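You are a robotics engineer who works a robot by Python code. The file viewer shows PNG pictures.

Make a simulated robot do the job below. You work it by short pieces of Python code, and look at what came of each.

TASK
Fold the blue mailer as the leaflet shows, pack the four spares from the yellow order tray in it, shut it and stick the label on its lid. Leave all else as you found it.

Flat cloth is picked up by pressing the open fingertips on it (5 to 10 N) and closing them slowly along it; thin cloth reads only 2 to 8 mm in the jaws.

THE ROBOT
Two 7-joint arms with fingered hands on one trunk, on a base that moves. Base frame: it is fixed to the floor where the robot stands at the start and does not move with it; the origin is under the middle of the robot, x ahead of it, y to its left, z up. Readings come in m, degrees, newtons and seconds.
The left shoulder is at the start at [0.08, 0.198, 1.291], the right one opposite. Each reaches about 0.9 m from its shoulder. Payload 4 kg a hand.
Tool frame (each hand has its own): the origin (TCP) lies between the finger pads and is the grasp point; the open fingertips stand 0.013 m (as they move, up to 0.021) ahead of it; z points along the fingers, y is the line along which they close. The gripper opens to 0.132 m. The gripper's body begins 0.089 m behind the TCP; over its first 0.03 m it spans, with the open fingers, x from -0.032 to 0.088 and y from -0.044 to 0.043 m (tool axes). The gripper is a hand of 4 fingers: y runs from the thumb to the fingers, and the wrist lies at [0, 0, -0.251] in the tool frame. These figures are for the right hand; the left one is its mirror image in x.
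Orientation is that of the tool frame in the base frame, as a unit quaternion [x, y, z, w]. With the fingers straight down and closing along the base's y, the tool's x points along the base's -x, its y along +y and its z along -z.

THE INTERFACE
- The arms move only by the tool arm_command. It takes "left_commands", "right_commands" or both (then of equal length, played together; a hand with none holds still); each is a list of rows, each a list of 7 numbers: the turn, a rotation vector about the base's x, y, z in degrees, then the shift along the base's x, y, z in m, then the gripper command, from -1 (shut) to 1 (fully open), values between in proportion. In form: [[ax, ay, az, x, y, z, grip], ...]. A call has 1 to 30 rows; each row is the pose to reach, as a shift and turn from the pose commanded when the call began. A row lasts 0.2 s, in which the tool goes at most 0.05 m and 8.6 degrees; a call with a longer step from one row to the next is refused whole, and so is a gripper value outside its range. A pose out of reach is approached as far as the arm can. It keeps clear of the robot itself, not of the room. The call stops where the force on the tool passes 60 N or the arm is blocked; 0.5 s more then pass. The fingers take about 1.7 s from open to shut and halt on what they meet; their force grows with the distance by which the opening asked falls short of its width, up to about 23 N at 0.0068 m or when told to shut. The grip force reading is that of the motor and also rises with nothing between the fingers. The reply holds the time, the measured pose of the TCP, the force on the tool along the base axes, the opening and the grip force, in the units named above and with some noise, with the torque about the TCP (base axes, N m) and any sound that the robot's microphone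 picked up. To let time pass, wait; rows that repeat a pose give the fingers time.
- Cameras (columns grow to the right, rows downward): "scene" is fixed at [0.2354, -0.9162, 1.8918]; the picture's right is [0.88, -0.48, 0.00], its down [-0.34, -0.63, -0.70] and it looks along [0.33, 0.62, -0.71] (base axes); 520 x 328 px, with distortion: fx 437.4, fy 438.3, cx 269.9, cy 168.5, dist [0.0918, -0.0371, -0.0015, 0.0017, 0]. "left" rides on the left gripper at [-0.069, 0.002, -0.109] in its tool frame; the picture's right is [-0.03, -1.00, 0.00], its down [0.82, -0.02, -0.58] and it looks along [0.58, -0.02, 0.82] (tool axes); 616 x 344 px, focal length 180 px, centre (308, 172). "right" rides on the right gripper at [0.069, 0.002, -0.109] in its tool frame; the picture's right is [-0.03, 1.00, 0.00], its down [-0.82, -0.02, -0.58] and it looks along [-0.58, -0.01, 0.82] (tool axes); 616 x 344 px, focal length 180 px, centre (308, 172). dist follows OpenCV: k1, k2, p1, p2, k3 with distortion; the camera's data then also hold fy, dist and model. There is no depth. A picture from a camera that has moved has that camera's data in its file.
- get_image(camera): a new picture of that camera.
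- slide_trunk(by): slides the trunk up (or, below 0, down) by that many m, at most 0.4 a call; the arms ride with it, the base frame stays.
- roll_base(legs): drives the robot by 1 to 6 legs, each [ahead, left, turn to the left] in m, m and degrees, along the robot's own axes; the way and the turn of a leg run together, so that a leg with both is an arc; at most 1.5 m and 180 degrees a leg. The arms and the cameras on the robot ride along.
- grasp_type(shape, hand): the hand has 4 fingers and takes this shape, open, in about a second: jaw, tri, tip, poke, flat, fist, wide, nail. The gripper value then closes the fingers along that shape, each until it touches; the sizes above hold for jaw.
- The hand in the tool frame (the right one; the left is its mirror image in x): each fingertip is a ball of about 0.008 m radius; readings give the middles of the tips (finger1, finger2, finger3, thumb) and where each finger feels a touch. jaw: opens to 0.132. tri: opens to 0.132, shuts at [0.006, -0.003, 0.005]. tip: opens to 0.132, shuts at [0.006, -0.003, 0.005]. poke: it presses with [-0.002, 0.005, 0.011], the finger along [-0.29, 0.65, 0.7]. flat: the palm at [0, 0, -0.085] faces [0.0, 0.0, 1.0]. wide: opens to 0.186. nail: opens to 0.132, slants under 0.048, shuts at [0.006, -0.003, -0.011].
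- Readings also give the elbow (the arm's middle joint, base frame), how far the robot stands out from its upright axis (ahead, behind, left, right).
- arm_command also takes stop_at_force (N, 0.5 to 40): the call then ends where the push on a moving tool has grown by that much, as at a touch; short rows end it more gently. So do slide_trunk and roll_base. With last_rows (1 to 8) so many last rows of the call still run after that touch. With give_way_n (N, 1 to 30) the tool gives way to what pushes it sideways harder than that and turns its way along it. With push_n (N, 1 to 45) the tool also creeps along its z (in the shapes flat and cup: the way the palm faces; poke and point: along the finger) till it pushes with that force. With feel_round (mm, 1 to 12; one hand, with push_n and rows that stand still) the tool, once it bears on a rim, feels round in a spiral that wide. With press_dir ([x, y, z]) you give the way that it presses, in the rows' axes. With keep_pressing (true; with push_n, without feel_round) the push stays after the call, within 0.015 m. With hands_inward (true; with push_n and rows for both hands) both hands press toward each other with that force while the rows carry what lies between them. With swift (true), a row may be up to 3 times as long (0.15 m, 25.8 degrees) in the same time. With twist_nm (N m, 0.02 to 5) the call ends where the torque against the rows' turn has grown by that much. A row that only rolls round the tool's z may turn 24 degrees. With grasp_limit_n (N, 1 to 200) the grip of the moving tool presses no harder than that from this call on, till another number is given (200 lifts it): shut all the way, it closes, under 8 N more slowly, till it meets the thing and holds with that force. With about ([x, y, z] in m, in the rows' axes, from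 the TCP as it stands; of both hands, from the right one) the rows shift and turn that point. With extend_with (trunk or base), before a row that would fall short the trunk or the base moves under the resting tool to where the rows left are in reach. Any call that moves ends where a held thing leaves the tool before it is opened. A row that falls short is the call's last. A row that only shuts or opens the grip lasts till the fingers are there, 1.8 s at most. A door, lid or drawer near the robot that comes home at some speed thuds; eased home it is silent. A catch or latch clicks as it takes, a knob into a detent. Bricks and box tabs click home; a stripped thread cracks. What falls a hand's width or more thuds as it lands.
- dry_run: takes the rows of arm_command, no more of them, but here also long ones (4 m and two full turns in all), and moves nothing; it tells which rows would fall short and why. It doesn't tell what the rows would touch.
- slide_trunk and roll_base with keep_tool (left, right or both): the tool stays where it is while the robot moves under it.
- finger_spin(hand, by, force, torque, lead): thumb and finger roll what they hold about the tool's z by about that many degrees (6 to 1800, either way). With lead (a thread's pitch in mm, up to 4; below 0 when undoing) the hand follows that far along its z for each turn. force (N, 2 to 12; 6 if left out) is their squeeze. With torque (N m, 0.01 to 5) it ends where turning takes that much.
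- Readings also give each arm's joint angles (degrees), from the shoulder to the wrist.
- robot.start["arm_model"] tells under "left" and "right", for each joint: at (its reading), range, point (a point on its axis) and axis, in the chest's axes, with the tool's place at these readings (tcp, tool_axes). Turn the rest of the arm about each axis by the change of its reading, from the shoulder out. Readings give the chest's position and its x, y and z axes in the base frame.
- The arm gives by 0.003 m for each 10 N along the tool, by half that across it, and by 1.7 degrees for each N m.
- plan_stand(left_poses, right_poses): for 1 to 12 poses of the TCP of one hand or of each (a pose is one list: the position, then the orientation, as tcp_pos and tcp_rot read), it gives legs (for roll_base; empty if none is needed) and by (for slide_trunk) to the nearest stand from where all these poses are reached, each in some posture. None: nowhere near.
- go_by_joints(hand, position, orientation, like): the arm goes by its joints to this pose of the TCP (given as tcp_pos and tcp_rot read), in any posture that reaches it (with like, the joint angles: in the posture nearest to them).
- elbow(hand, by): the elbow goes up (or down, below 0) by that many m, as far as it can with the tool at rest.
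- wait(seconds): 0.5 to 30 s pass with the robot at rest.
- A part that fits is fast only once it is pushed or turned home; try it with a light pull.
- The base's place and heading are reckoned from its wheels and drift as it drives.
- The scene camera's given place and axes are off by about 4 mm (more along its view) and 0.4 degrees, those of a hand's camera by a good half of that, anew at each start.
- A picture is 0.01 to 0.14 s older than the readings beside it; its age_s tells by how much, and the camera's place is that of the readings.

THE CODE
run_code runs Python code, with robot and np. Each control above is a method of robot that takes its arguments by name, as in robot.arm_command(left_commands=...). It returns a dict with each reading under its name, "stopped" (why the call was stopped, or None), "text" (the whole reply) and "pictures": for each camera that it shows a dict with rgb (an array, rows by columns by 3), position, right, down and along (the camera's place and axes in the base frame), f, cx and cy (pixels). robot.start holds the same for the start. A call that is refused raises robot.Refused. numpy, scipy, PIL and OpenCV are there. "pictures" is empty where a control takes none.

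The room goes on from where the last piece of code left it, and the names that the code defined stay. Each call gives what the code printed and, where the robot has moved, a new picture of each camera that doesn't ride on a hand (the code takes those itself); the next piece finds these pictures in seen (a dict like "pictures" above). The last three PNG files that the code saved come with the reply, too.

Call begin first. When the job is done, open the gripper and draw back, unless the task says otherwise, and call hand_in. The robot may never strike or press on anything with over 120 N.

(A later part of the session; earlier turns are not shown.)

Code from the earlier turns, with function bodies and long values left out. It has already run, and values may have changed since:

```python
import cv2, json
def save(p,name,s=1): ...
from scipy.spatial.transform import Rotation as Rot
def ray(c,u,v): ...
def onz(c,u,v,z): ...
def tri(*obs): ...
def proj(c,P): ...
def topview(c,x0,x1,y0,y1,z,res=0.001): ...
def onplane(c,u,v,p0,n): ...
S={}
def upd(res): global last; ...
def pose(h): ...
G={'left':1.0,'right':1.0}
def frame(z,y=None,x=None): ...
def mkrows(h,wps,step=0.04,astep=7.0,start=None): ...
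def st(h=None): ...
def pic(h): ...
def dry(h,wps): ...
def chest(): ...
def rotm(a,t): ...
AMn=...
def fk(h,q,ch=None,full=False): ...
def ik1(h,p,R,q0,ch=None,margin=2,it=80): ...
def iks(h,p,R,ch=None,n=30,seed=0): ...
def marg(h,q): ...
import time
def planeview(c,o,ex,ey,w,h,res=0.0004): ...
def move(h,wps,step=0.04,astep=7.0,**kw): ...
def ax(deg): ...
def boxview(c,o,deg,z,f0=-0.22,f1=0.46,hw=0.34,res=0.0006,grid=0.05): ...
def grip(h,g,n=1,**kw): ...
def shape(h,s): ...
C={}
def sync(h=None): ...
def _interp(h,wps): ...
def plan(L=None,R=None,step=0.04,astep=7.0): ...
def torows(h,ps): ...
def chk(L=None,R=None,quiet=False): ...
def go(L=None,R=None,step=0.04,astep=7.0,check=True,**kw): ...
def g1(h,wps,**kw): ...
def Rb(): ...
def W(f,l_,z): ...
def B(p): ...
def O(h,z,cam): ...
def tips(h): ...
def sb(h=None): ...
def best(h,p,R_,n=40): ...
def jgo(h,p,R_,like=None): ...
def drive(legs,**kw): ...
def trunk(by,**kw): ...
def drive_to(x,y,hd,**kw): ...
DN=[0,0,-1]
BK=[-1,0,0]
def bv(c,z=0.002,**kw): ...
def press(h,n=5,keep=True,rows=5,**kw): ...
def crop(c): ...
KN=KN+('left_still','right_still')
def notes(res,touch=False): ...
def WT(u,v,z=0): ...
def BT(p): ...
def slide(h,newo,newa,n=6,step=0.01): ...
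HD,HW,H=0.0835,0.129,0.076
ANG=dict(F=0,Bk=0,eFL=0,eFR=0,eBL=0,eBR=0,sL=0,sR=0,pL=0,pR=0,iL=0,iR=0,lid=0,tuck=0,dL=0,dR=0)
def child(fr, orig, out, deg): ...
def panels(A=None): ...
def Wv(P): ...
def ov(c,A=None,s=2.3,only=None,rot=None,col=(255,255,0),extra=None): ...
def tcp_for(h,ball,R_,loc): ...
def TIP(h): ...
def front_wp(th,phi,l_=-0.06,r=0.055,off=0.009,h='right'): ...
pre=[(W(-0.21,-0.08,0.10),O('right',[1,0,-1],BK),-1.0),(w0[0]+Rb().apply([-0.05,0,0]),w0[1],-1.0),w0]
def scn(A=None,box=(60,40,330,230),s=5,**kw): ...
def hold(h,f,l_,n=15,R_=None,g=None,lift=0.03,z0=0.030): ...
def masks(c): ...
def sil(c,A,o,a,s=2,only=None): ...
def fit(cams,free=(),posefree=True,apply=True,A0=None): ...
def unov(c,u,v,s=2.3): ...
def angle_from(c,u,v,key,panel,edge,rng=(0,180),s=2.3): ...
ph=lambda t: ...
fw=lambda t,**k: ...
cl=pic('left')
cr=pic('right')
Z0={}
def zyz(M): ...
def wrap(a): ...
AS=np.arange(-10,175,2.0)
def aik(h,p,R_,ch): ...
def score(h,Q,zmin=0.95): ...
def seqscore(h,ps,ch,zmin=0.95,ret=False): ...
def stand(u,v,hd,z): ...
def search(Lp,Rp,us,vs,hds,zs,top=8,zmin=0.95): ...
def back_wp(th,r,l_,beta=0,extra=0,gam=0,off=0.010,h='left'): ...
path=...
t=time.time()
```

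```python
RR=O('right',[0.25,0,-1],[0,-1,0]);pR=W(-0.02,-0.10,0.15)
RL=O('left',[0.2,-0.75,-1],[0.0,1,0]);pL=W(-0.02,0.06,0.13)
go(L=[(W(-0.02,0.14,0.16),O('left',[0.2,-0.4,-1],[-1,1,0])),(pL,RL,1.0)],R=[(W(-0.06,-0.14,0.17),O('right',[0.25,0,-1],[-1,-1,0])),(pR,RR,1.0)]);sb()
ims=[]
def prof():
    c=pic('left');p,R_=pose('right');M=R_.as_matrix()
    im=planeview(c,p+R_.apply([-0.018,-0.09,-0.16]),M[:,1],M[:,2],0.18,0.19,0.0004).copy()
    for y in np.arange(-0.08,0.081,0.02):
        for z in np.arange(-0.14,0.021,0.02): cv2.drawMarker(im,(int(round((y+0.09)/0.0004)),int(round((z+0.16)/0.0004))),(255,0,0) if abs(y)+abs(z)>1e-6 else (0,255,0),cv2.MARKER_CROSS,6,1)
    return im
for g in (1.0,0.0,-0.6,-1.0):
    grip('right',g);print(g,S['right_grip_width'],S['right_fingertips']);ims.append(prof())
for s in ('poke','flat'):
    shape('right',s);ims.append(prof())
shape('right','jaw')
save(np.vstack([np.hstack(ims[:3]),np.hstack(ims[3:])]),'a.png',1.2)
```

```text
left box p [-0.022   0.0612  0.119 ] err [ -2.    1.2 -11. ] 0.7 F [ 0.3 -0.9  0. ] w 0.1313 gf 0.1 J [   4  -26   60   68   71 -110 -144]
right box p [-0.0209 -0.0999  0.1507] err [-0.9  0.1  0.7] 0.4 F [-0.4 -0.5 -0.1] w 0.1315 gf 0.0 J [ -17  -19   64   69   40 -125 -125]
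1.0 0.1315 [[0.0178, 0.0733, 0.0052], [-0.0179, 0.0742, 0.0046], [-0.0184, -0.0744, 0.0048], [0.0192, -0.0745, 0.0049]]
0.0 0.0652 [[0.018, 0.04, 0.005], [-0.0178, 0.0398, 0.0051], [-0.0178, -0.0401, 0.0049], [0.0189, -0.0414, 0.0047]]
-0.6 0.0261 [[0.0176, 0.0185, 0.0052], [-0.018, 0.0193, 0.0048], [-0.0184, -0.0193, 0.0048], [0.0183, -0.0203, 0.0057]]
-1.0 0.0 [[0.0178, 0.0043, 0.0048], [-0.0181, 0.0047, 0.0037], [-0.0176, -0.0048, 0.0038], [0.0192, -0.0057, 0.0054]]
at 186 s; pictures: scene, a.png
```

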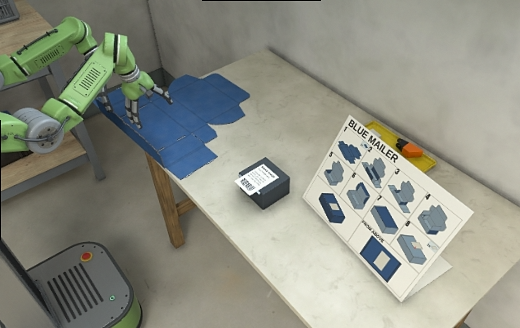

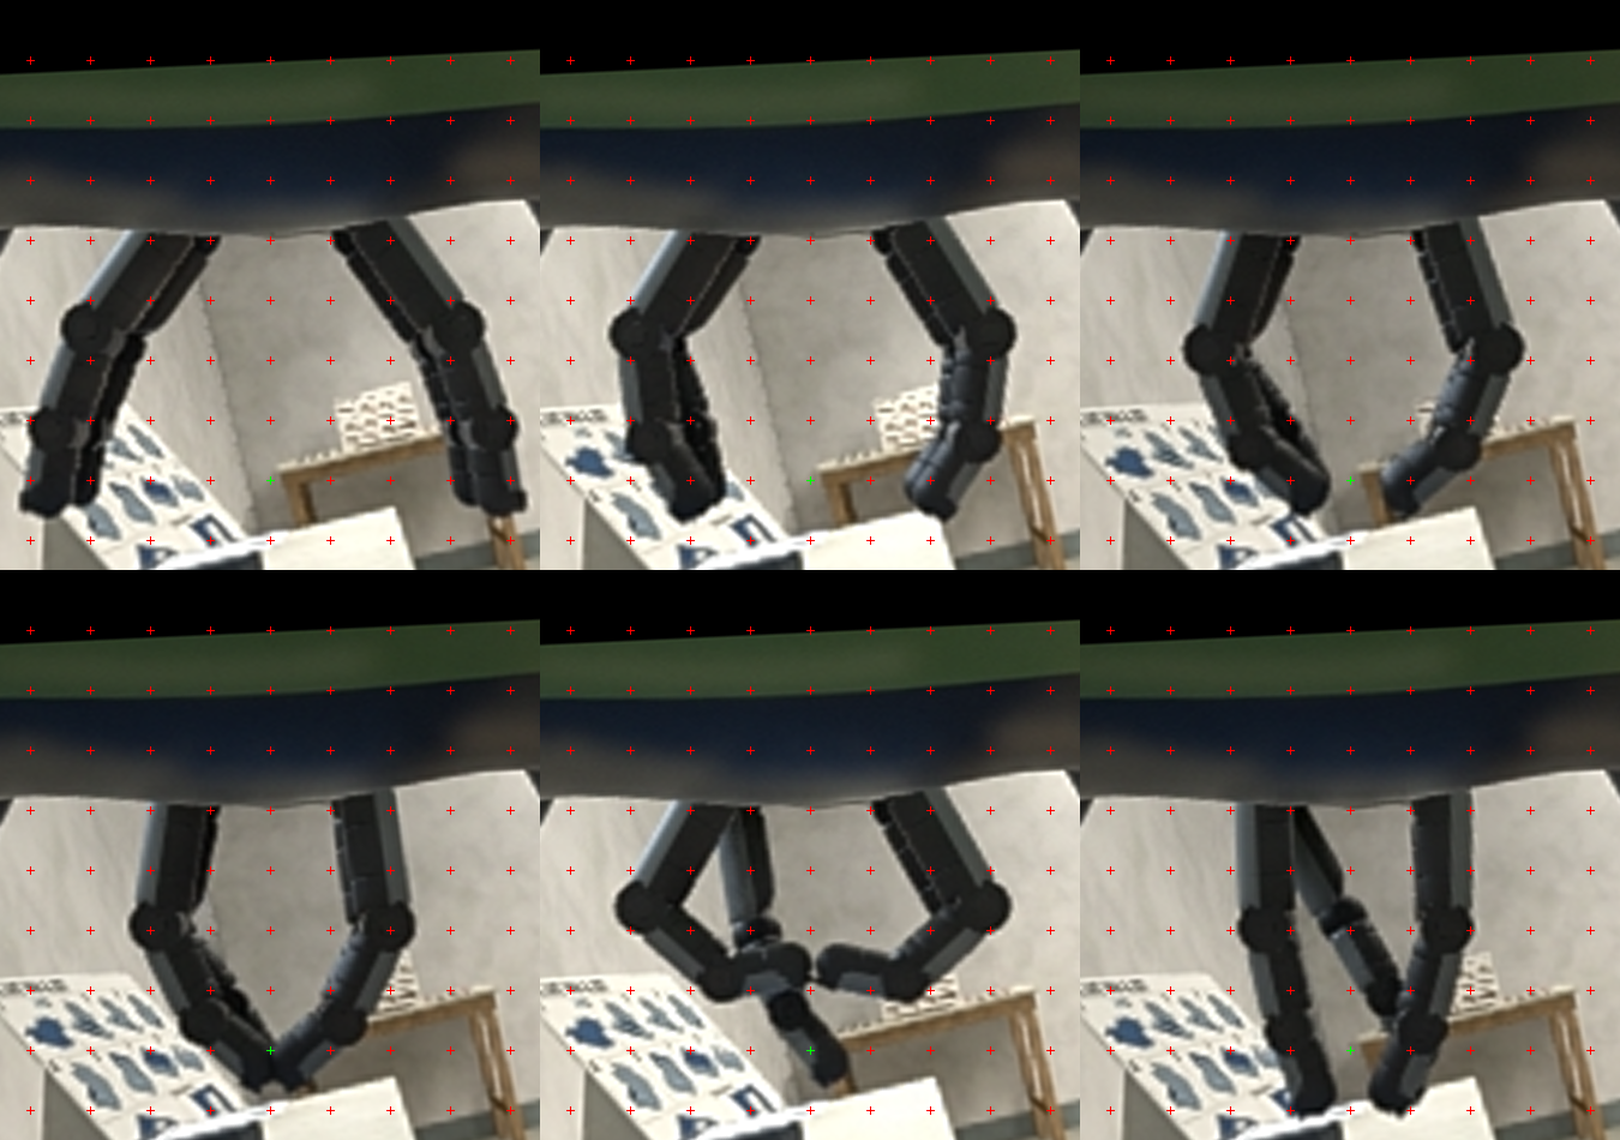

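```python
PG=np.array([-1,-0.6,0,1.]);PROF=np.array([[.031,-.093,.038,-.042,.023,-.009,.005,.005],[.031,-.093,.048,-.044,.035,-.011,.019,.005],[.031,-.093,.058,-.05,.054,-.014,.040,.005],[.031,-.093,.062,-.052,.073,-.018,.074,.005]])
def spheres(h,g):
    pr=np.array([np.interp(g,PG,PROF[:,i]) for i in range(8)]).reshape(4,2);s=1 if h=='right' else -1;out=[]
    for x in (-0.018,0.018):
        for sy in (1,-1):
            for i in range(3):
                for t in np.linspace(0,1,5)[1 if i else 0:]:
                    y,z=pr[i]+(pr[i+1]-pr[i])*t;out.append([x,sy*y,z,0.0085 if i==2 else 0.0095,0])
    for z in (-0.10,-0.12,-0.14):
        for x in (-0.021,0,0.021):
            for y in (-0.032,0,0.032): out.append([x,y,z,0.013,1])
    for z in (-0.16,-0.185,-0.21): out.append([0,0,z,0.038,2])
    out.append([0,0,-0.25,0.055,2])
    for y in (-0.02,0,0.02): out.append([s*0.076,y,-0.113,0.016,3])
    out.append([s*0.05,0,-0.125,0.012,3]);out.append([s*0.07,0,-0.145,0.012,3])
    return np.array(out)
def sph_box(h,w):
    sp=spheres(h,w[2] if len(w)>2 and w[2] is not None else G[h]);return B(w[0]+w[1].apply(sp[:,:3])),sp[:,3],sp[:,4]
def pdist(P,fr,pl):
    n=fr[3];d=(P-pl[0])@n;Q=P-np.outer(d,n);inside=np.ones(len(P),bool);cen_=pl.mean(0);dm=np.full(len(P),9.)
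    for i in range(len(pl)):
        a,b=pl[i],pl[(i+1)%len(pl)];ed=b-a;nn=np.cross(ed,n);nn*=np.sign(nn@(cen_-a));inside&=(Q-a)@nn>=0
        t=np.clip((P-a)@ed/(ed@ed),0,1);dm=np.minimum(dm,np.linalg.norm(P-a-np.outer(t,ed),axis=1))
    return np.where(inside,np.abs(d),dm)
PART=['fing','body','wrist','cam']
def clear(h,w,A=None,other=None,thr=0.012,pr=True):
    P,r_,k=sph_box(h,w);out={}
    for n,(fr,pl) in panels(A).items():
        d=pdist(P,fr,pl)-r_-0.0015;i=d.argmin()
        if d[i]<thr: out[n]=(round(d[i]*1000),PART[int(k[i])])
    T=BT(Wv(P));dd=np.stack([np.maximum(-T[:,0],0),np.maximum(T[:,1],0),np.maximum(T[:,2],0)],1);d=np.linalg.norm(dd,axis=1)-r_;i=d.argmin()
    if d[i]<thr: out['table']=(round(d[i]*1000),PART[int(k[i])])
    if other is not None:
        P2,r2,k2=sph_box('left' if h=='right' else 'right',other);D=np.linalg.norm(P[:,None]-P2[None],axis=2)-r_[:,None]-r2[None]
        i,j=np.unravel_index(D.argmin(),D.shape)
        if D[i,j]<0.04: out['other']=(round(D[i,j]*1000),PART[int(k[i])],PART[int(k2[j])])
    return out
def cur(h): return (*pose(h),G[h])
_go0=go
def go(L=None,R=None,**kw):
    for h,w in (('left',L),('right',R)):
        if w and np.linalg.norm(S[h+'_force'])<2.0:
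            p,R_=pose(h)
            if np.linalg.norm(p-C[h][0])>0.0045 or (R_*C[h][1].inv()).magnitude()>np.radians(1.5): sync(h)
    return _go0(L,R,**kw)
ch=stand(-0.27,-0.05,0,1.35)
for w in path:
    Q=aik('left',w[0],w[1],ch)
    if len(Q)==0: print('none');continue
    for sg in (1,-1):
        Q2=Q[Q[:,5]*sg>0];s=score('left',Q2);print(Q2[s.argmax()].round(2),s.max().round(1),end=' | ')
    print()
```

```text
none
none
[  30.82   25.34    3.75   20.91 -119.44  115.19 -104.68    1.07    0.98] 14.4 | [  30.82   25.34    3.75   20.91  136.98 -115.19  151.74    1.07    0.98] 14.4 | 
[  30.92   17.51   16.04   30.45 -133.49  130.7  -119.97    1.07    0.99] 22.4 | [  30.92   16.46   21.51   24.03  141.03 -130.92  152.99    1.08    1.  ] 19.0 | 
[  19.26    5.91   33.03   23.06 -126.53  119.89 -118.56    1.08    1.  ] 21.1 | [  19.26    5.91   33.03   23.06  135.1  -119.89  143.06    1.08    1.  ] 21.1 | 
[  17.77  -30.8    66.86   47.94 -140.6   118.4  -136.33    1.09    1.05] 23.4 | [  17.77  -26.45   55.39   59.06  120.41 -119.5   128.18    1.07    1.03] 39.6 | 
[  11.16  -27.02   -2.33  125.34 -136.62   97.71 -160.86    1.04    1.01] 11.1 | [ 11.16 -37.7   17.52 114.18 102.87 -96.95  76.4    1.05   1.02] 28.3 |
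at 186 s; pictures: none, as the robot has not moved
```

```python
def search(Lp,Rp,us,vs,hds,zs,top=8,zl=0.95,zr=0.95):
    out=[]
    for u in us:
      for v in vs:
        for hd in hds:
          for z in zs:
            ch=stand(u,v,hd,z);a=min([seqscore('left',s_,ch,zl) for s_ in Lp] or [99])
            if a<0: continue
            b=min([seqscore('right',s_,ch,zr) for s_ in Rp] or [99]);out.append((round(min(a,b),1),round(a,1),round(b,1),round(u,2),round(v,2),hd,z))
    out.sort(reverse=True)
    for o in out[:top]: print([float(x) for x in o])
    return out
path=[back_wp(-8,0.17,0.21,0,8,20),back_wp(-8,0.178,0.16,0,8,20),back_wp(20,0.178,0.16,0,8,20),back_wp(40,0.178,0.16,3,8,10),back_wp(45,0.14,0.07,5,5,5),back_wp(85,0.13,0.06,5,5,-10),back_wp(135,0.13,0.04,8,5,-15)]
H1=(W(0,0,0.014),O('right',DN,BK),1.0);H2=(W(0,-0.245,0.014),O('right',DN,[0,-1,0]),1.0)
_=search([path],[[H1],[H2]],[-0.27,-0.32],[-0.1,-0.05,0,0.05],[-15,-5,5,11],[1.15,1.2,1.25,1.3],zl=0.6)
for w,t in zip(path,(0,0,20,40,45,85,135)): print(t,clear('left',w,dict(Bk=t),H1 if t<100 else H2),clear('right',H1 if t<100 else H2,dict(Bk=t)))
```

```text
[25.9, 27.3, 25.9, -0.32, 0.05, -15.0, 1.3]
[22.0, 24.8, 22.0, -0.27, 0.05, -5.0, 1.3]
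[21.9, 24.4, 21.9, -0.27, 0.0, -5.0, 1.3]
[20.4, 23.5, 20.4, -0.27, 0.0, 5.0, 1.3]
[20.0, 20.0, 22.0, -0.27, 0.05, -15.0, 1.3]
[19.8, 19.8, 23.1, -0.32, 0.05, -5.0, 1.3]
[19.6, 19.6, 25.9, -0.32, 0.0, -15.0, 1.3]
[19.4, 25.6, 19.4, -0.27, 0.05, 5.0, 1.3]
0 {} {'floor': (-2, 'fing'), 'table': (1, 'fing')}
0 {} {'floor': (-2, 'fing'), 'table': (1, 'fing')}
20 {'dL': (-3, 'fing')} {'floor': (-2, 'fing'), 'table': (1, 'fing')}
40 {'dL': (-3, 'fing')} {'floor': (-2, 'fing'), 'table': (1, 'fing')}
45 {'lid': (-2, 'fing'), 'dL': (0, 'body')} {'floor': (-2, 'fing'), 'table': (1, 'fing')}
85 {'lid': (-2, 'fing'), 'dL': (-3, 'body')} {'floor': (-2, 'fing'), 'table': (1, 'fing')}
135 {'lid': (-1, 'fing'), 'dL': (2, 'body')} {'pR': (6, 'fing'), 'iR': (-2, 'fing'), 'table': (1, 'fing')}
at 186 s; pictures: none, as the robot has not moved
```

```python
VL=lambda f=-0.08,l_=0.15,z=0.19:(W(f,l_,z),O('left',[0.3,0,-1],BK),1.0)
VR=lambda f=-0.08,l_=-0.15,z=0.19:(W(f,l_,z),O('right',[0.3,0,-1],BK),1.0)
go(L=[(W(-0.04,0.12,0.16),O('left',[0.2,-0.4,-1],[-1,1,0])),VL(-0.1,0.18,0.17)],R=[(W(-0.06,-0.14,0.17),O('right',[0.25,0,-1],[-1,-1,0])),VR(-0.1,-0.17,0.17)])
p=WT(-0.285,0.0);drive_to(p[0],p[1],0.0);sb()
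go(L=[VL(-0.03,0.2,0.15)],R=[VR(-0.05,-0.15,0.15)]);sb()
cl=pic('left');cr=pic('right');fit([cl,cr]);save(np.vstack([ov(cl,s=1.8),ov(cr,s=1.8)]),'a.png')
```

```text
base [0.0607, 0.457, 0.3]
left box p [0.1015 0.2561 0.1714] err [0. 0. 0.] 0.0 F [-0.1  0.   0. ] w 0.1313 gf 0.2 J [  -2  -60   84   87   37 -116  -44]
right box p [ 0.0368 -0.0879  0.1699] err [0. 0. 0.] 0.0 F [ 0.3 -0.9 -0.6] w 0.1319 gf 0.1 J [  -7  -50   82   81   40 -119  -48]
  >> stops so far: 1
  >> stopped in row 4 (right hand): the arm was blocked (arm near the robot's body); the commanded pose is now the measured one
left box p [0.0436 0.231  0.1626] err [0. 0. 0.] 0.0 F [-0.7  0.3 -0.7] w 0.1313 gf 0.0 J [ -16  -66   76  100   32 -116  -27]
right box p [-0.0013 -0.1168  0.1599] err [0. 0. 0.] 0.0 F [ 0.5  0.3 -0.6] w 0.1319 gf 0.1 J [   2  -56   77   91   43 -118  -61]
fit 2770 -> 1151 shift [ 0.0055 -0.004 ] da -0.3 {} table uv [ 0.069 -0.156] a 15.2
at 194 s; pictures: scene, a.png
```

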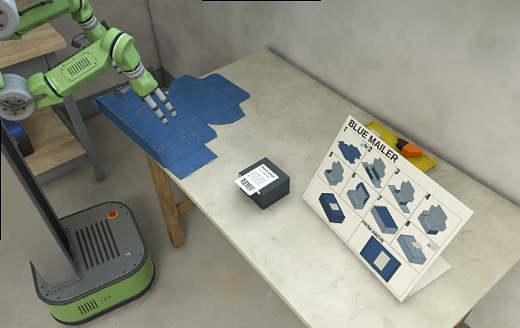

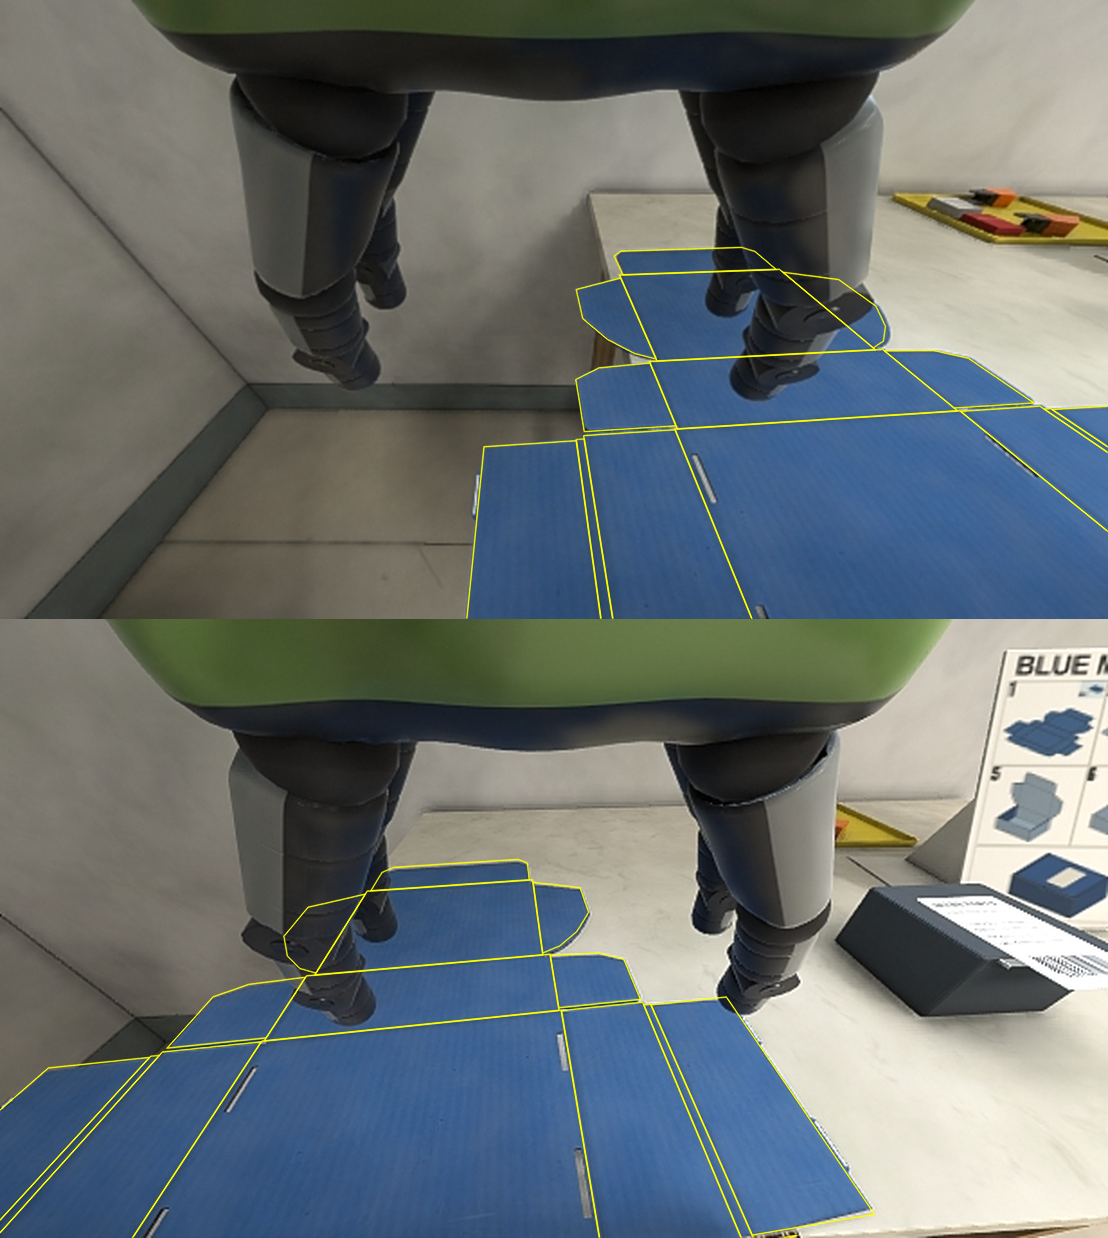

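```python
go(L=[(W(0.17,0.33,0.13),O('left',[0.3,-0.3,-1],BK),-1.0)],R=[(W(0.0,0.0,0.11),O('right',DN,BK),1.0),(W(0.0,0.0,0.05),)]);sb()
trunk(-0.11,keep_tool='both');sb();print(S['chest position'])
path=[back_wp(-8,0.17,0.21,0,8,20),back_wp(-8,0.178,0.16,0,8,20),back_wp(20,0.178,0.16,0,8,20),back_wp(40,0.178,0.16,3,8,10),back_wp(45,0.14,0.07,5,5,5),back_wp(85,0.13,0.06,5,5,-10),back_wp(135,0.13,0.04,8,5,-15)]
v,qs=seqscore('left',path,chest(),0.6,True);print(v,np.array(qs).round(0))
pre=(W(0.25,0.27,0.06),path[0][1],-1.0)
chk(L=[(W(0.22,0.3,0.1),O('left',[0.4,-1,-0.8],[0,0,-1])),pre]+path[:5])
```

```text
>> stops so far: 2
  >> stopped in row 3 (left hand): the arm was blocked (arm near the robot's body); the commanded pose is now the measured one
left box p [0.0899 0.2721 0.152 ] err [0. 0. 0.] 0.0 F [ 0.6 -0.4 -0.5] w 0.0717 gf 0.0 J [   4  -58   75   93   41 -113  -43]
right box p [-0.0048 -0.0677  0.1439] err [0. 0. 0.] 0.0 F [ 0.   0.1 -0.7] w 0.1319 gf 0.0 J [  -8  -53   80   82   43 -123  -51]
  >> right hand out of reach, approached as far as the arm can: row 1
  >> stops so far: 2
left box p [0.0898 0.2713 0.1525] err [0. 0. 0.] 0.0 F [ 0.8 -0.2 -0.6] w 0.0522 gf 0.0 J [   4  -57   76   96   45 -120  -39]
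right box p [-0.0045 -0.0672  0.145 ] err [0. 0. 0.] 0.0 F [-1.1 -0.3  0.3] w 0.1319 gf 0.0 J [  -8  -53   82   84   47 -129  -47]
[0.0584, 0.4562, 1.3866]
Traceback (most recent call last):
  File "code40", line 5, in <module>
    v,qs=seqscore('left',path,chest(),0.6,True);print(v,np.array(qs).round(0))
                                                        ~~~~~~~~~~~~~~~~~~^^^
TypeError: loop of ufunc does not support argument 0 of type NoneType which has no callable rint method
at 198 s; pictures: scene
```

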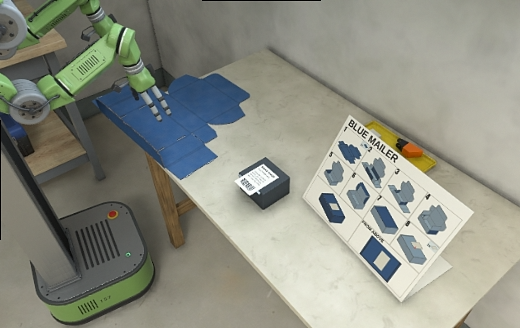

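```python
go(L=[(W(0.2,0.25,0.13),O('left',[0.2,0,-1],BK),-1.0)]);sb('left')
go(L=[(W(0.24,0.32,0.10),O('left',[0.3,-0.3,-1],BK),-1.0)]);sb('left')
go(R=[(W(0.005,0.0,0.11),O('right',DN,BK),1.0),(W(0.005,0.0,0.04),)]);sb('right')
trunk(-0.085,keep_tool='both');sb();print(S['chest position'])
```

```text
>> stops so far: 2
left box p [0.2003 0.2529 0.1292] err [ 0.3  2.9 -0.8] 0.3 F [-0.4  0.   0.2] w 0.0291 gf 0.1 J [   0  -24   74   61   41 -125  -32]
  >> stops so far: 2
left box p [0.2387 0.3218 0.0986] err [-1.3  1.8 -1.4] 0.2 F [-0.2  0.1 -0.3] w 0.0 gf 22.6 J [  21  -20   65   61   54 -111  -55]
  >> stops so far: 2
right box p [0.0063 0.0017 0.0391] err [ 1.3  1.7 -0.9] 0.4 F [-0.4  0.3  0.5] w 0.1319 gf 0.0 J [ -20  -39   73   64   42 -121  -42]
  >> right hand out of reach, approached as far as the arm can: row 1
  >> stops so far: 2
left box p [0.239  0.3226 0.1011] err [0. 0. 0.] 0.0 F [-0.6 -0.3  0.1] w 0.0 gf 24.0 J [  21  -19   66   66   59 -121  -47]
right box p [0.0063 0.0008 0.04  ] err [0. 0. 0.] 0.0 F [ 0.  -0.3  0.7] w 0.1319 gf 0.0 J [ -20  -40   77   68   48 -131  -36]
[0.0601, 0.4566, 1.3429]
at 205 s; pictures: scene
```

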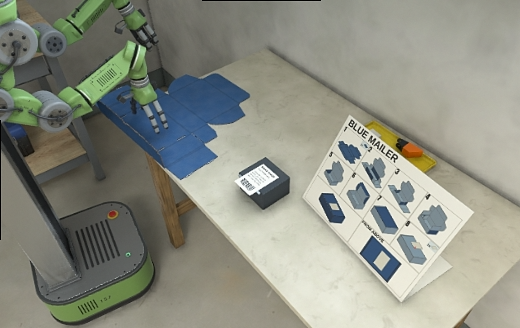

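```python
KN=KN+('stops so far',)
go(R=[(W(0.005,0.0,0.020),)])
trunk(-0.045,keep_tool='both');sb();print(S['chest position'])
path=[back_wp(-8,0.17,0.21,0,8,20),back_wp(-8,0.178,0.16,0,8,20),back_wp(20,0.178,0.16,0,8,20),back_wp(40,0.178,0.16,3,8,10),back_wp(45,0.14,0.07,5,5,5),back_wp(85,0.13,0.06,5,5,-10),back_wp(135,0.13,0.04,8,5,-15)]
v,qs=seqscore('left',path,chest(),0.6,True);print(v,qs and np.array(qs).round(0))
pre=(W(0.23,0.25,0.02),path[0][1],-1.0)
chk(L=[(W(0.22,0.28,0.08),O('left',[0.4,-1,-0.8],[0,0.5,-1])),pre]+path[:5])
```

```text
>> right hand out of reach, approached as far as the arm can: row 1
left box p [0.24   0.3214 0.1025] err [0. 0. 0.] 0.0 F [-0.3  0.9  0. ] w 0.0 gf 22.9 J [  21  -18   67   68   63 -127  -43]
right box p [0.0045 0.0011 0.0188] err [0. 0. 0.] 0.0 F [-0.7 -0.8 -0.3] w 0.1319 gf 0.1 J [ -20  -39   75   70   50 -134  -34]
[0.0596, 0.4573, 1.319]
-99 None
DRY 14 ['left hand would fall short: row 8, 9, 10, 11, 12, 13, 14 (row 8: joint 7 at its end (1 is at the shoulder); short by 0.042 m and 0.0 degrees; another posture of the arm reaches the last pose; with extend_with the robot looks for a place from which the rows are in reach)']
at 208 s; pictures: scene
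```

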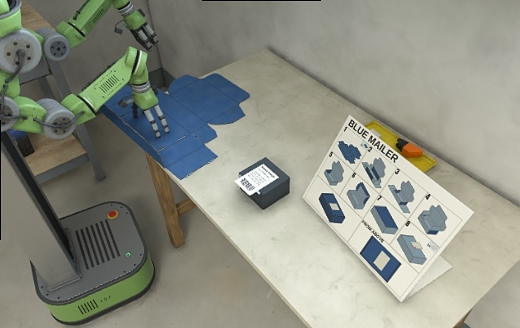

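```python
for be,ga in ((0,20),(0,30),(0,35),(-10,20),(-10,30),(-15,25),(-20,20)):
    path=[back_wp(-8,0.165,0.21,be,8,ga),back_wp(-8,0.172,0.16,be,8,ga),back_wp(20,0.175,0.16,be/2,8,ga*.7),back_wp(40,0.175,0.16,0,8,10)]
    v,qs=seqscore('left',path,chest(),0.6,True);print(be,ga,round(v,1),qs and np.array(qs)[:2].round(0).tolist())
    print('   ',[clear('left',w,dict(Bk=t),thr=0.02) for w,t in zip(path,(0,0,20,40))])
```

```text
0 20 -99 None
    [{}, {'table': (11, 'fing')}, {'dL': (-4, 'fing'), 'table': (19, 'fing')}, {'dL': (-4, 'fing')}]
0 30 26.2 [[29.0, 9.0, 12.0, 33.0, -107.0, 92.0, -64.0], [20.0, 9.0, 11.0, 34.0, -99.0, 83.0, -63.0]]
    [{}, {'table': (10, 'fing')}, {'dL': (-3, 'fing'), 'table': (17, 'fing')}, {'dL': (-4, 'fing')}]
0 35 29.7 [[27.0, 1.0, 21.0, 32.0, -101.0, 85.0, -63.0], [18.0, 1.0, 20.0, 32.0, -92.0, 77.0, -62.0]]
    [{}, {'table': (8, 'fing')}, {'dL': (-3, 'fing'), 'table': (15, 'fing')}, {'dL': (-4, 'fing')}]
-10 20 31.1 [[30.0, 10.0, 17.0, 35.0, -126.0, 97.0, -57.0], [22.0, 9.0, 18.0, 35.0, -119.0, 88.0, -52.0]]
    [{}, {'dL': (18, 'fing'), 'table': (11, 'fing')}, {'dL': (-5, 'fing')}, {'dL': (-4, 'fing')}]
-10 30 36.4 [[28.0, -4.0, 27.0, 41.0, -116.0, 84.0, -49.0], [20.0, -4.0, 27.0, 41.0, -109.0, 75.0, -45.0]]
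    [{}, {'dL': (17, 'fing'), 'table': (10, 'fing')}, {'dL': (-5, 'fing'), 'table': (20, 'fing')}, {'dL': (-4, 'fing')}]
-15 25 36.0 [[29.0, -2.0, 28.0, 42.0, -126.0, 88.0, -45.0], [21.0, -2.0, 27.0, 43.0, -120.0, 79.0, -41.0]]
    [{}, {'dL': (14, 'fing'), 'table': (10, 'fing')}, {'dL': (-5, 'fing')}, {'dL': (-4, 'fing')}]
-20 20 29.7 [[28.0, -3.0, 39.0, 32.0, -134.0, 92.0, -46.0], [21.0, -1.0, 33.0, 39.0, -129.0, 84.0, -39.0]]
    [{}, {'dL': (12, 'fing'), 'table': (11, 'fing')}, {'dL': (-7, 'fing')}, {'dL': (-4, 'fing')}]
at 208 s; pictures: none, as the robot has not moved
```

```python
go(R=[(W(0.005,0.0,0.006),)],step=0.003,stop_at_force=3,check=False);press('right',22,rows=6)
path=[back_wp(-8,0.165,0.215,-10,8,30),back_wp(-8,0.172,0.162,-10,8,30),back_wp(20,0.175,0.16,-5,8,20),back_wp(40,0.175,0.16,0,8,10)]
top=(path[0][0]+Rb().apply([0,0.03,0.16]),path[0][1],-1.0)
v,qs=seqscore('left',[top]+path,chest(),0.6,True);print(v,np.array(qs).round(0))
jgo('left',top[0],top[1],like=qs[0]);sb()
down=(path[0][0]+Rb().apply([0,0.03,0]),path[0][1],-1.0)
print([clear('left',(top[0]+(down[0]-top[0])*t,top[1],-1.0),thr=0.03) for t in np.linspace(0,1,8)])
chk(L=[down]+path)
```

```text
>> stopped in row 4 (right hand): the force on the tool changed by as much as was asked; the commanded pose now lies on the row's line, as far along as the tool got
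35.31085306174947 [[  34.  -24.   56.   58. -129.   95.  -27.]
 [  29.   -3.   27.   40. -117.   85.  -49.]
 [  20.   -4.   27.   41. -110.   75.  -45.]
 [  22.    6.   22.   37. -110.   96.  -81.]
 [  23.   10.   22.   42. -121.  114. -101.]]
left box p [0.2415 0.2516 0.1118] err [ 0.  -0.3  0.5] 0.2 F [ 0.3 -0.1 -0.2] w 0.0 gf 23.2 J [  34  -18   44   65 -129   95  -26]
right box p [ 0.0062 -0.0001  0.0144] err [ 0.5 -0.1  0.3] 0.2 F [-4.3 -0.9 21.6] w 0.1318 gf 0.1 J [ -20  -35   66   73   48 -132  -36]
[{}, {}, {}, {}, {}, {}, {}, {}]
DRY 8 ['every row is in reach']
at 216 s; pictures: scene
```

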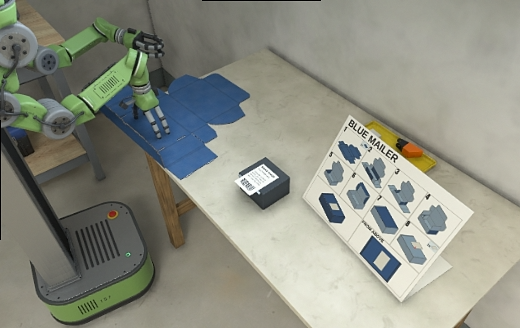

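```python
go(L=[down,path[0]],step=0.025)
go(L=[path[1]],step=0.005,stop_at_force=4);sb('left')
save(ov(pic('left')),'a.png')
def mf(h,t=0.6):
    upd(robot.wait(seconds=t));return Rb().inv().apply(S[h+'_mean force']).round(1)
lp=lambda t:back_wp(t,0.174,0.161,np.interp(t,[0,20,40],[-10,-5,0]),8,np.interp(t,[0,20,40],[30,20,10]))
go(L=[lp(t) for t in (0,10,20)],step=0.01,astep=4);print(mf('left'));sb()
go(L=[lp(t) for t in (30,40)],step=0.01,astep=4);print(mf('left'));sb()
save(scn(dict(Bk=35)),'b.png')
```

```text
left box p [ 0.2479  0.168  -0.0481] err [-0.5 -1.   1.6] 0.2 F [0.3 1.  0.4] w 0.0 gf 22.8 J [  20    1   20   40 -108   75  -49]
[-0.  -0.2 -1.9]
left box p [0.2583 0.168  0.0346] err [ 1.7  0.9 -0. ] 0.1 F [-0.3 -0.5 -2.3] w 0.0 gf 23.0 J [  23   12   12   39 -110   97  -84]
right box p [0.0067 0.0005 0.0152] err [1.  0.5 1.1] 0.2 F [-2.8 -0.5 23.5] w 0.1316 gf 0.0 J [ -20  -35   67   73   48 -132  -36]
[ 1.1  0.9 -2. ]
left box p [0.2372 0.1662 0.0923] err [ 1.2  0.3 -0.2] 0.1 F [ 1.3  1.5 -2. ] w 0.0 gf 23.2 J [  23   15   12   45 -122  115 -104]
right box p [0.0067 0.0007 0.0152] err [1.  0.7 1.1] 0.1 F [-2.  -0.6 20.5] w 0.1317 gf 0.1 J [ -20  -35   67   73   48 -132  -36]
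at 227 s; pictures: scene, a.png, b.png
```

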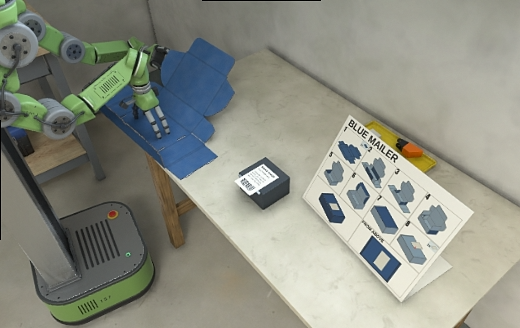

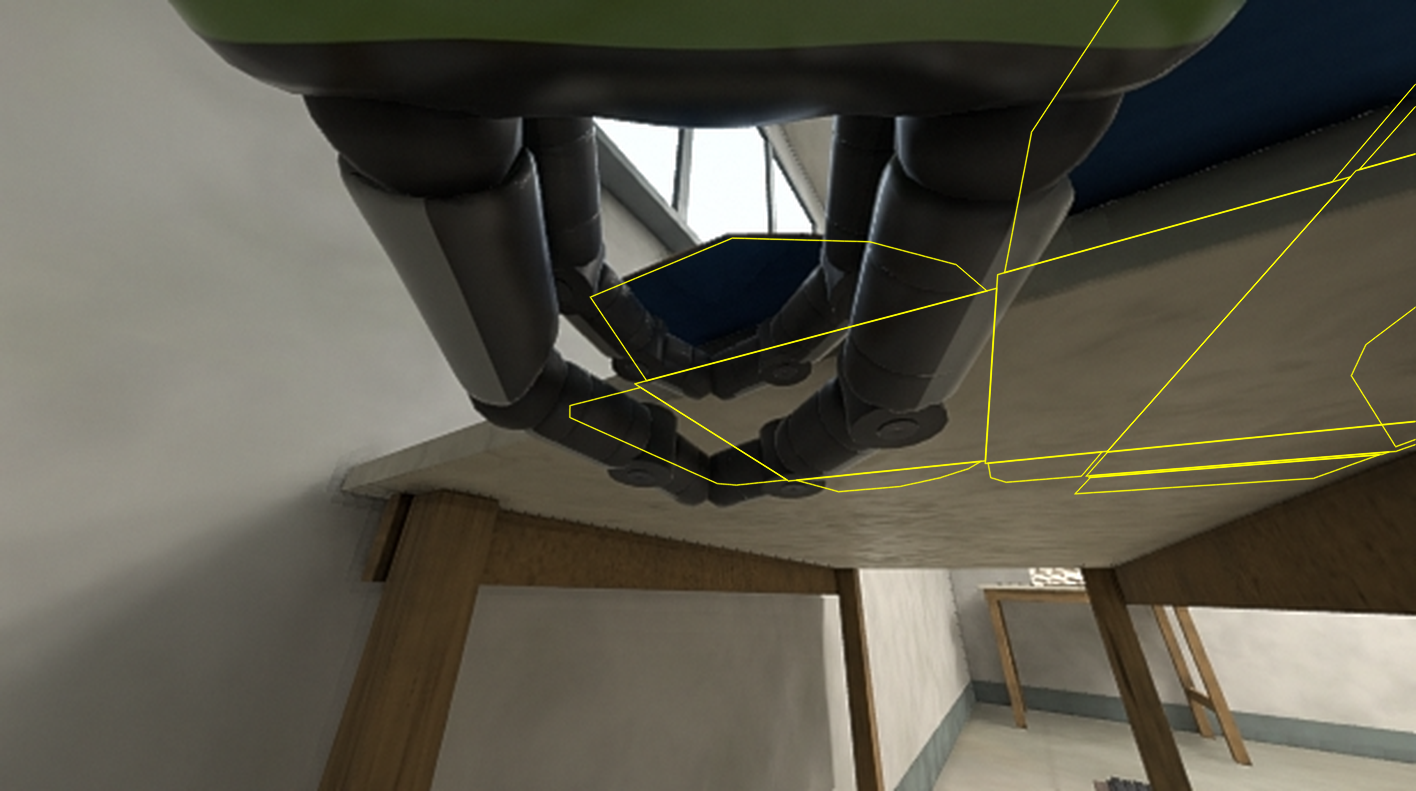

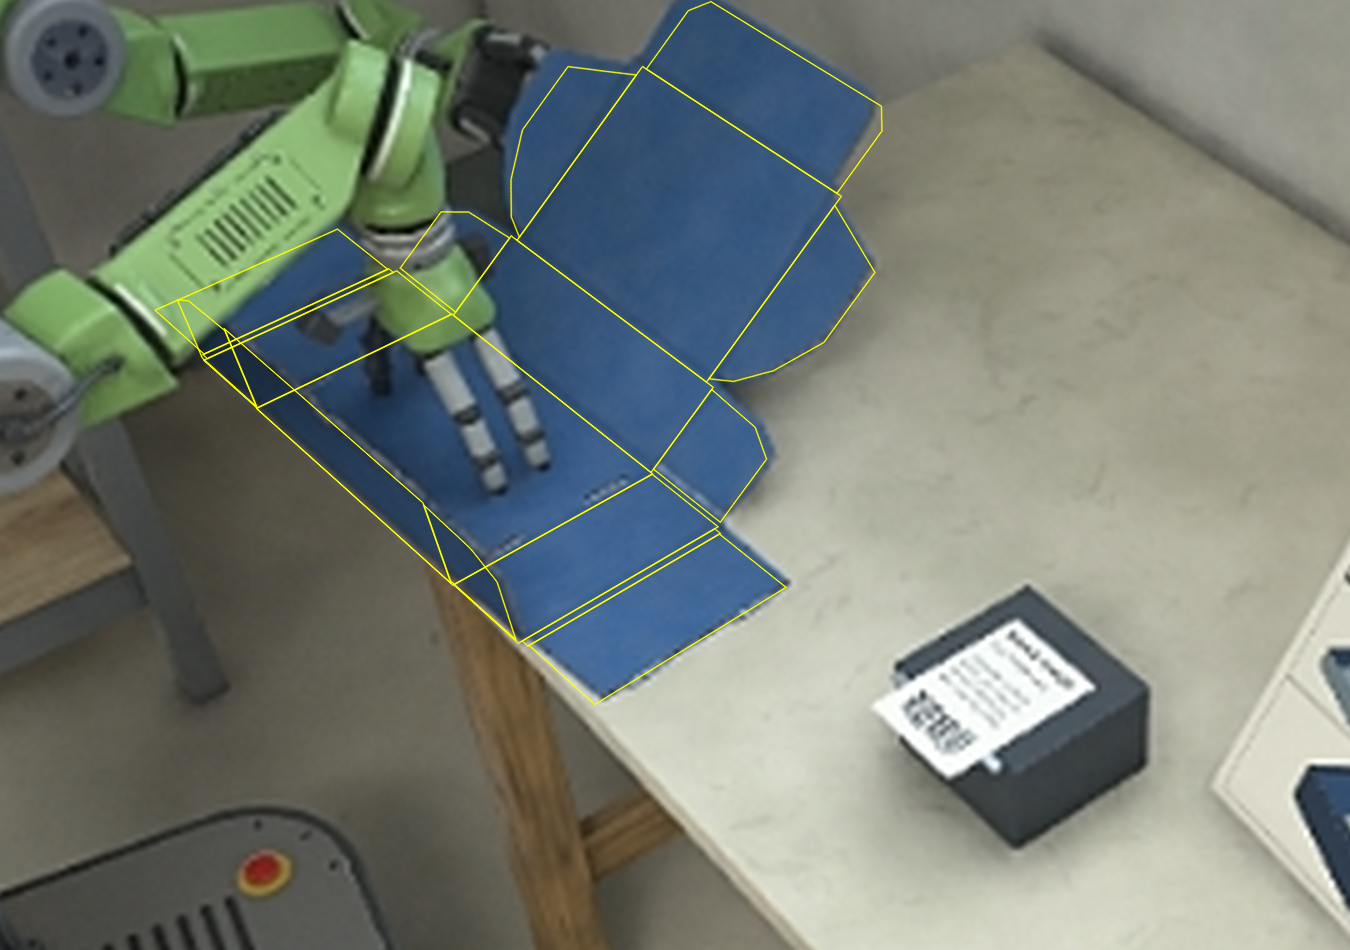

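```python
p2=[back_wp(42,0.16,0.13,3,6,5),back_wp(45,0.135,0.08,6,5,0),back_wp(60,0.125,0.07,6,3,-5),back_wp(80,0.12,0.06,6,0,-10)]
v,qs=seqscore('left',p2,chest(),0.6,True);print(v,np.array(qs).round(0))
print([clear('left',w,dict(Bk=t),cur('right')) for w,t in zip(p2,(42,45,60,80))],clear('right',cur('right'),dict(Bk=78,lid=10),thr=0.05))
go(L=p2,step=0.01,astep=4);print(mf('left'));sb()
save(scn(dict(Bk=78,lid=8),box=(60,0,330,190)),'b.png')
```

```text
29.679837519580815 [[  19.   15.   18.   38. -125.  117. -107.]
 [  13.   15.   21.   32. -125.  115. -110.]
 [  11.    5.   25.   50. -130.  114. -111.]
 [   9.  -18.   62.   38. -134.  110. -123.]]
[{'lid': (5, 'fing'), 'dL': (-3, 'fing')}, {'lid': (-2, 'fing'), 'dL': (0, 'fing')}, {'Bk': (12, 'fing'), 'lid': (-1, 'fing'), 'dL': (1, 'body')}, {'Bk': (10, 'fing'), 'lid': (0, 'fing'), 'dL': (3, 'body')}] {'floor': (-1, 'fing'), 'F': (36, 'cam'), 'Bk': (49, 'fing'), 'sL': (45, 'fing'), 'sR': (46, 'fing'), 'lid': (46, 'wrist'), 'tuck': (44, 'wrist'), 'table': (1, 'fing')}
[ 2.7  1.4 -0.3]
left box p [0.1342 0.0632 0.1145] err [ 1.8  0.2 -0.3] 0.3 F [ 1.7  1.4 -0.7] w 0.0 gf 22.8 J [   9   -4   24   73 -135  112 -113]
right box p [0.0077 0.     0.0135] err [ 2.  -0.  -0.6] 0.1 F [-2.3 -1.  20.4] w 0.1311 gf 0.0 J [ -20  -35   66   73   48 -131  -36]
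at 232 s; pictures: scene, b.png
```

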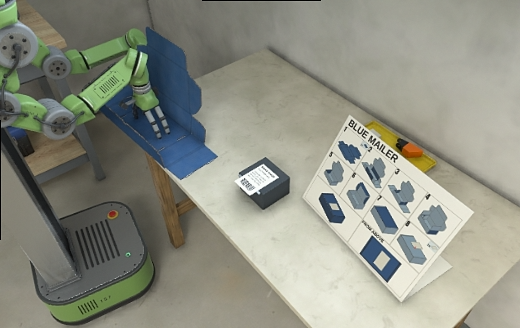

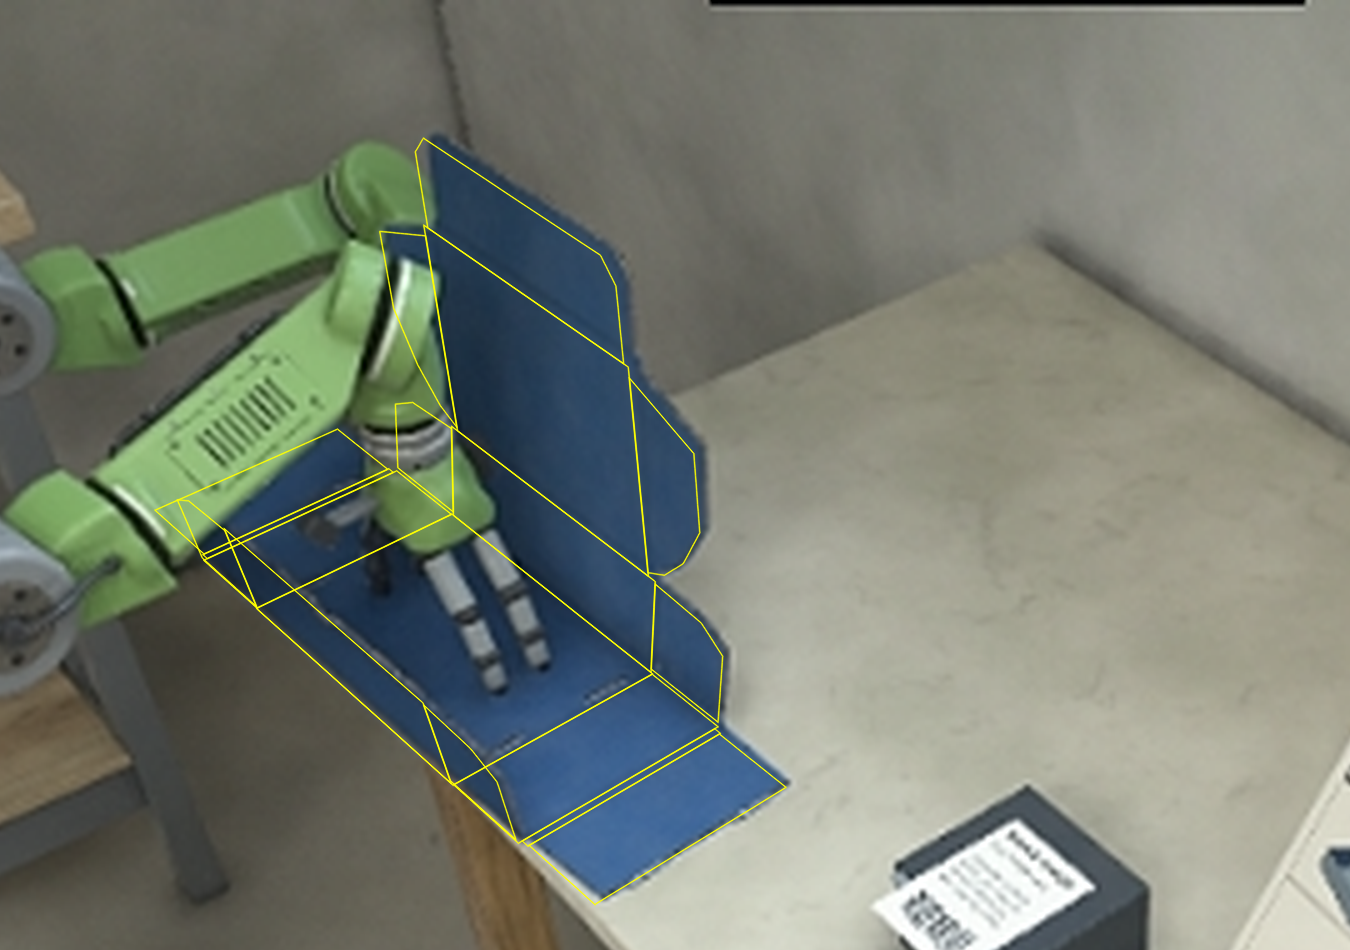

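```python
go(L=[back_wp(60,0.125,0.07,6,3,-5),back_wp(43,0.13,0.07,6,3,-3)],step=0.015);print(mf('left'))
sync('right')
RH=O('right',DN,[0,-1,0])
wps=[(W(0.005,0,0.035),),(W(0.0,-0.1,0.045),O('right',DN,BK),0.7),(W(0.0,-0.20,0.05),O('right',DN,[-1,-0.3,0]),0.7),(W(0.0,-0.245,0.04),RH,0.7),(W(0.0,-0.245,0.028),RH,0.7)]
print([clear('right',w,dict(Bk=50)) for w in wps[1:]])
go(R=wps,step=0.025);sb()
go(R=[(W(0.0,-0.245,0.006),)],step=0.003,stop_at_force=3,check=False);press('right',25,rows=6);notes(last,True)
cr=pic('right');ANG['Bk']=45;fit([cr],['Bk']);save(ov(cr),'a.png');save(scn(box=(60,0,330,190)),'b.png')
```

```text
[-0.4  0.  -0.2]
[{}, {}, {}, {}]
left box p [0.2004 0.072  0.0697] err [ 1.7 -1.1  0. ] 0.1 F [-0.   0.6 -0.9] w 0.0 gf 23.1 J [  11   19   11   40 -127  114 -104]
right box p [-0.0026 -0.2462  0.0174] err [ -2.6  -1.2 -10.6] 0.3 F [-0.5 -0.5 -0.1] w 0.1126 gf 0.1 J [  19  -12   42   81   57 -144 -157]
  >> stopped in row 2 (right hand): the force on the tool changed by as much as was asked; the commanded pose now lies on the row's line, as far along as the tool got
  >> left_touch: [-, -, [0.0271, -0.0229, -0.0084], -]
  >> right_touch: [[0.0169, 0.07, 0.0133], [-0.0197, 0.0707, 0.0123], [-0.0197, -0.0677, 0.0134], -]
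fit 6087 -> 1679 shift [-0.0045 -0.008 ] da 0.5 {'Bk': np.float64(42.8)} table uv [ 0.065 -0.164] a 15.7
at 242 s; pictures: scene, a.png, b.png
```

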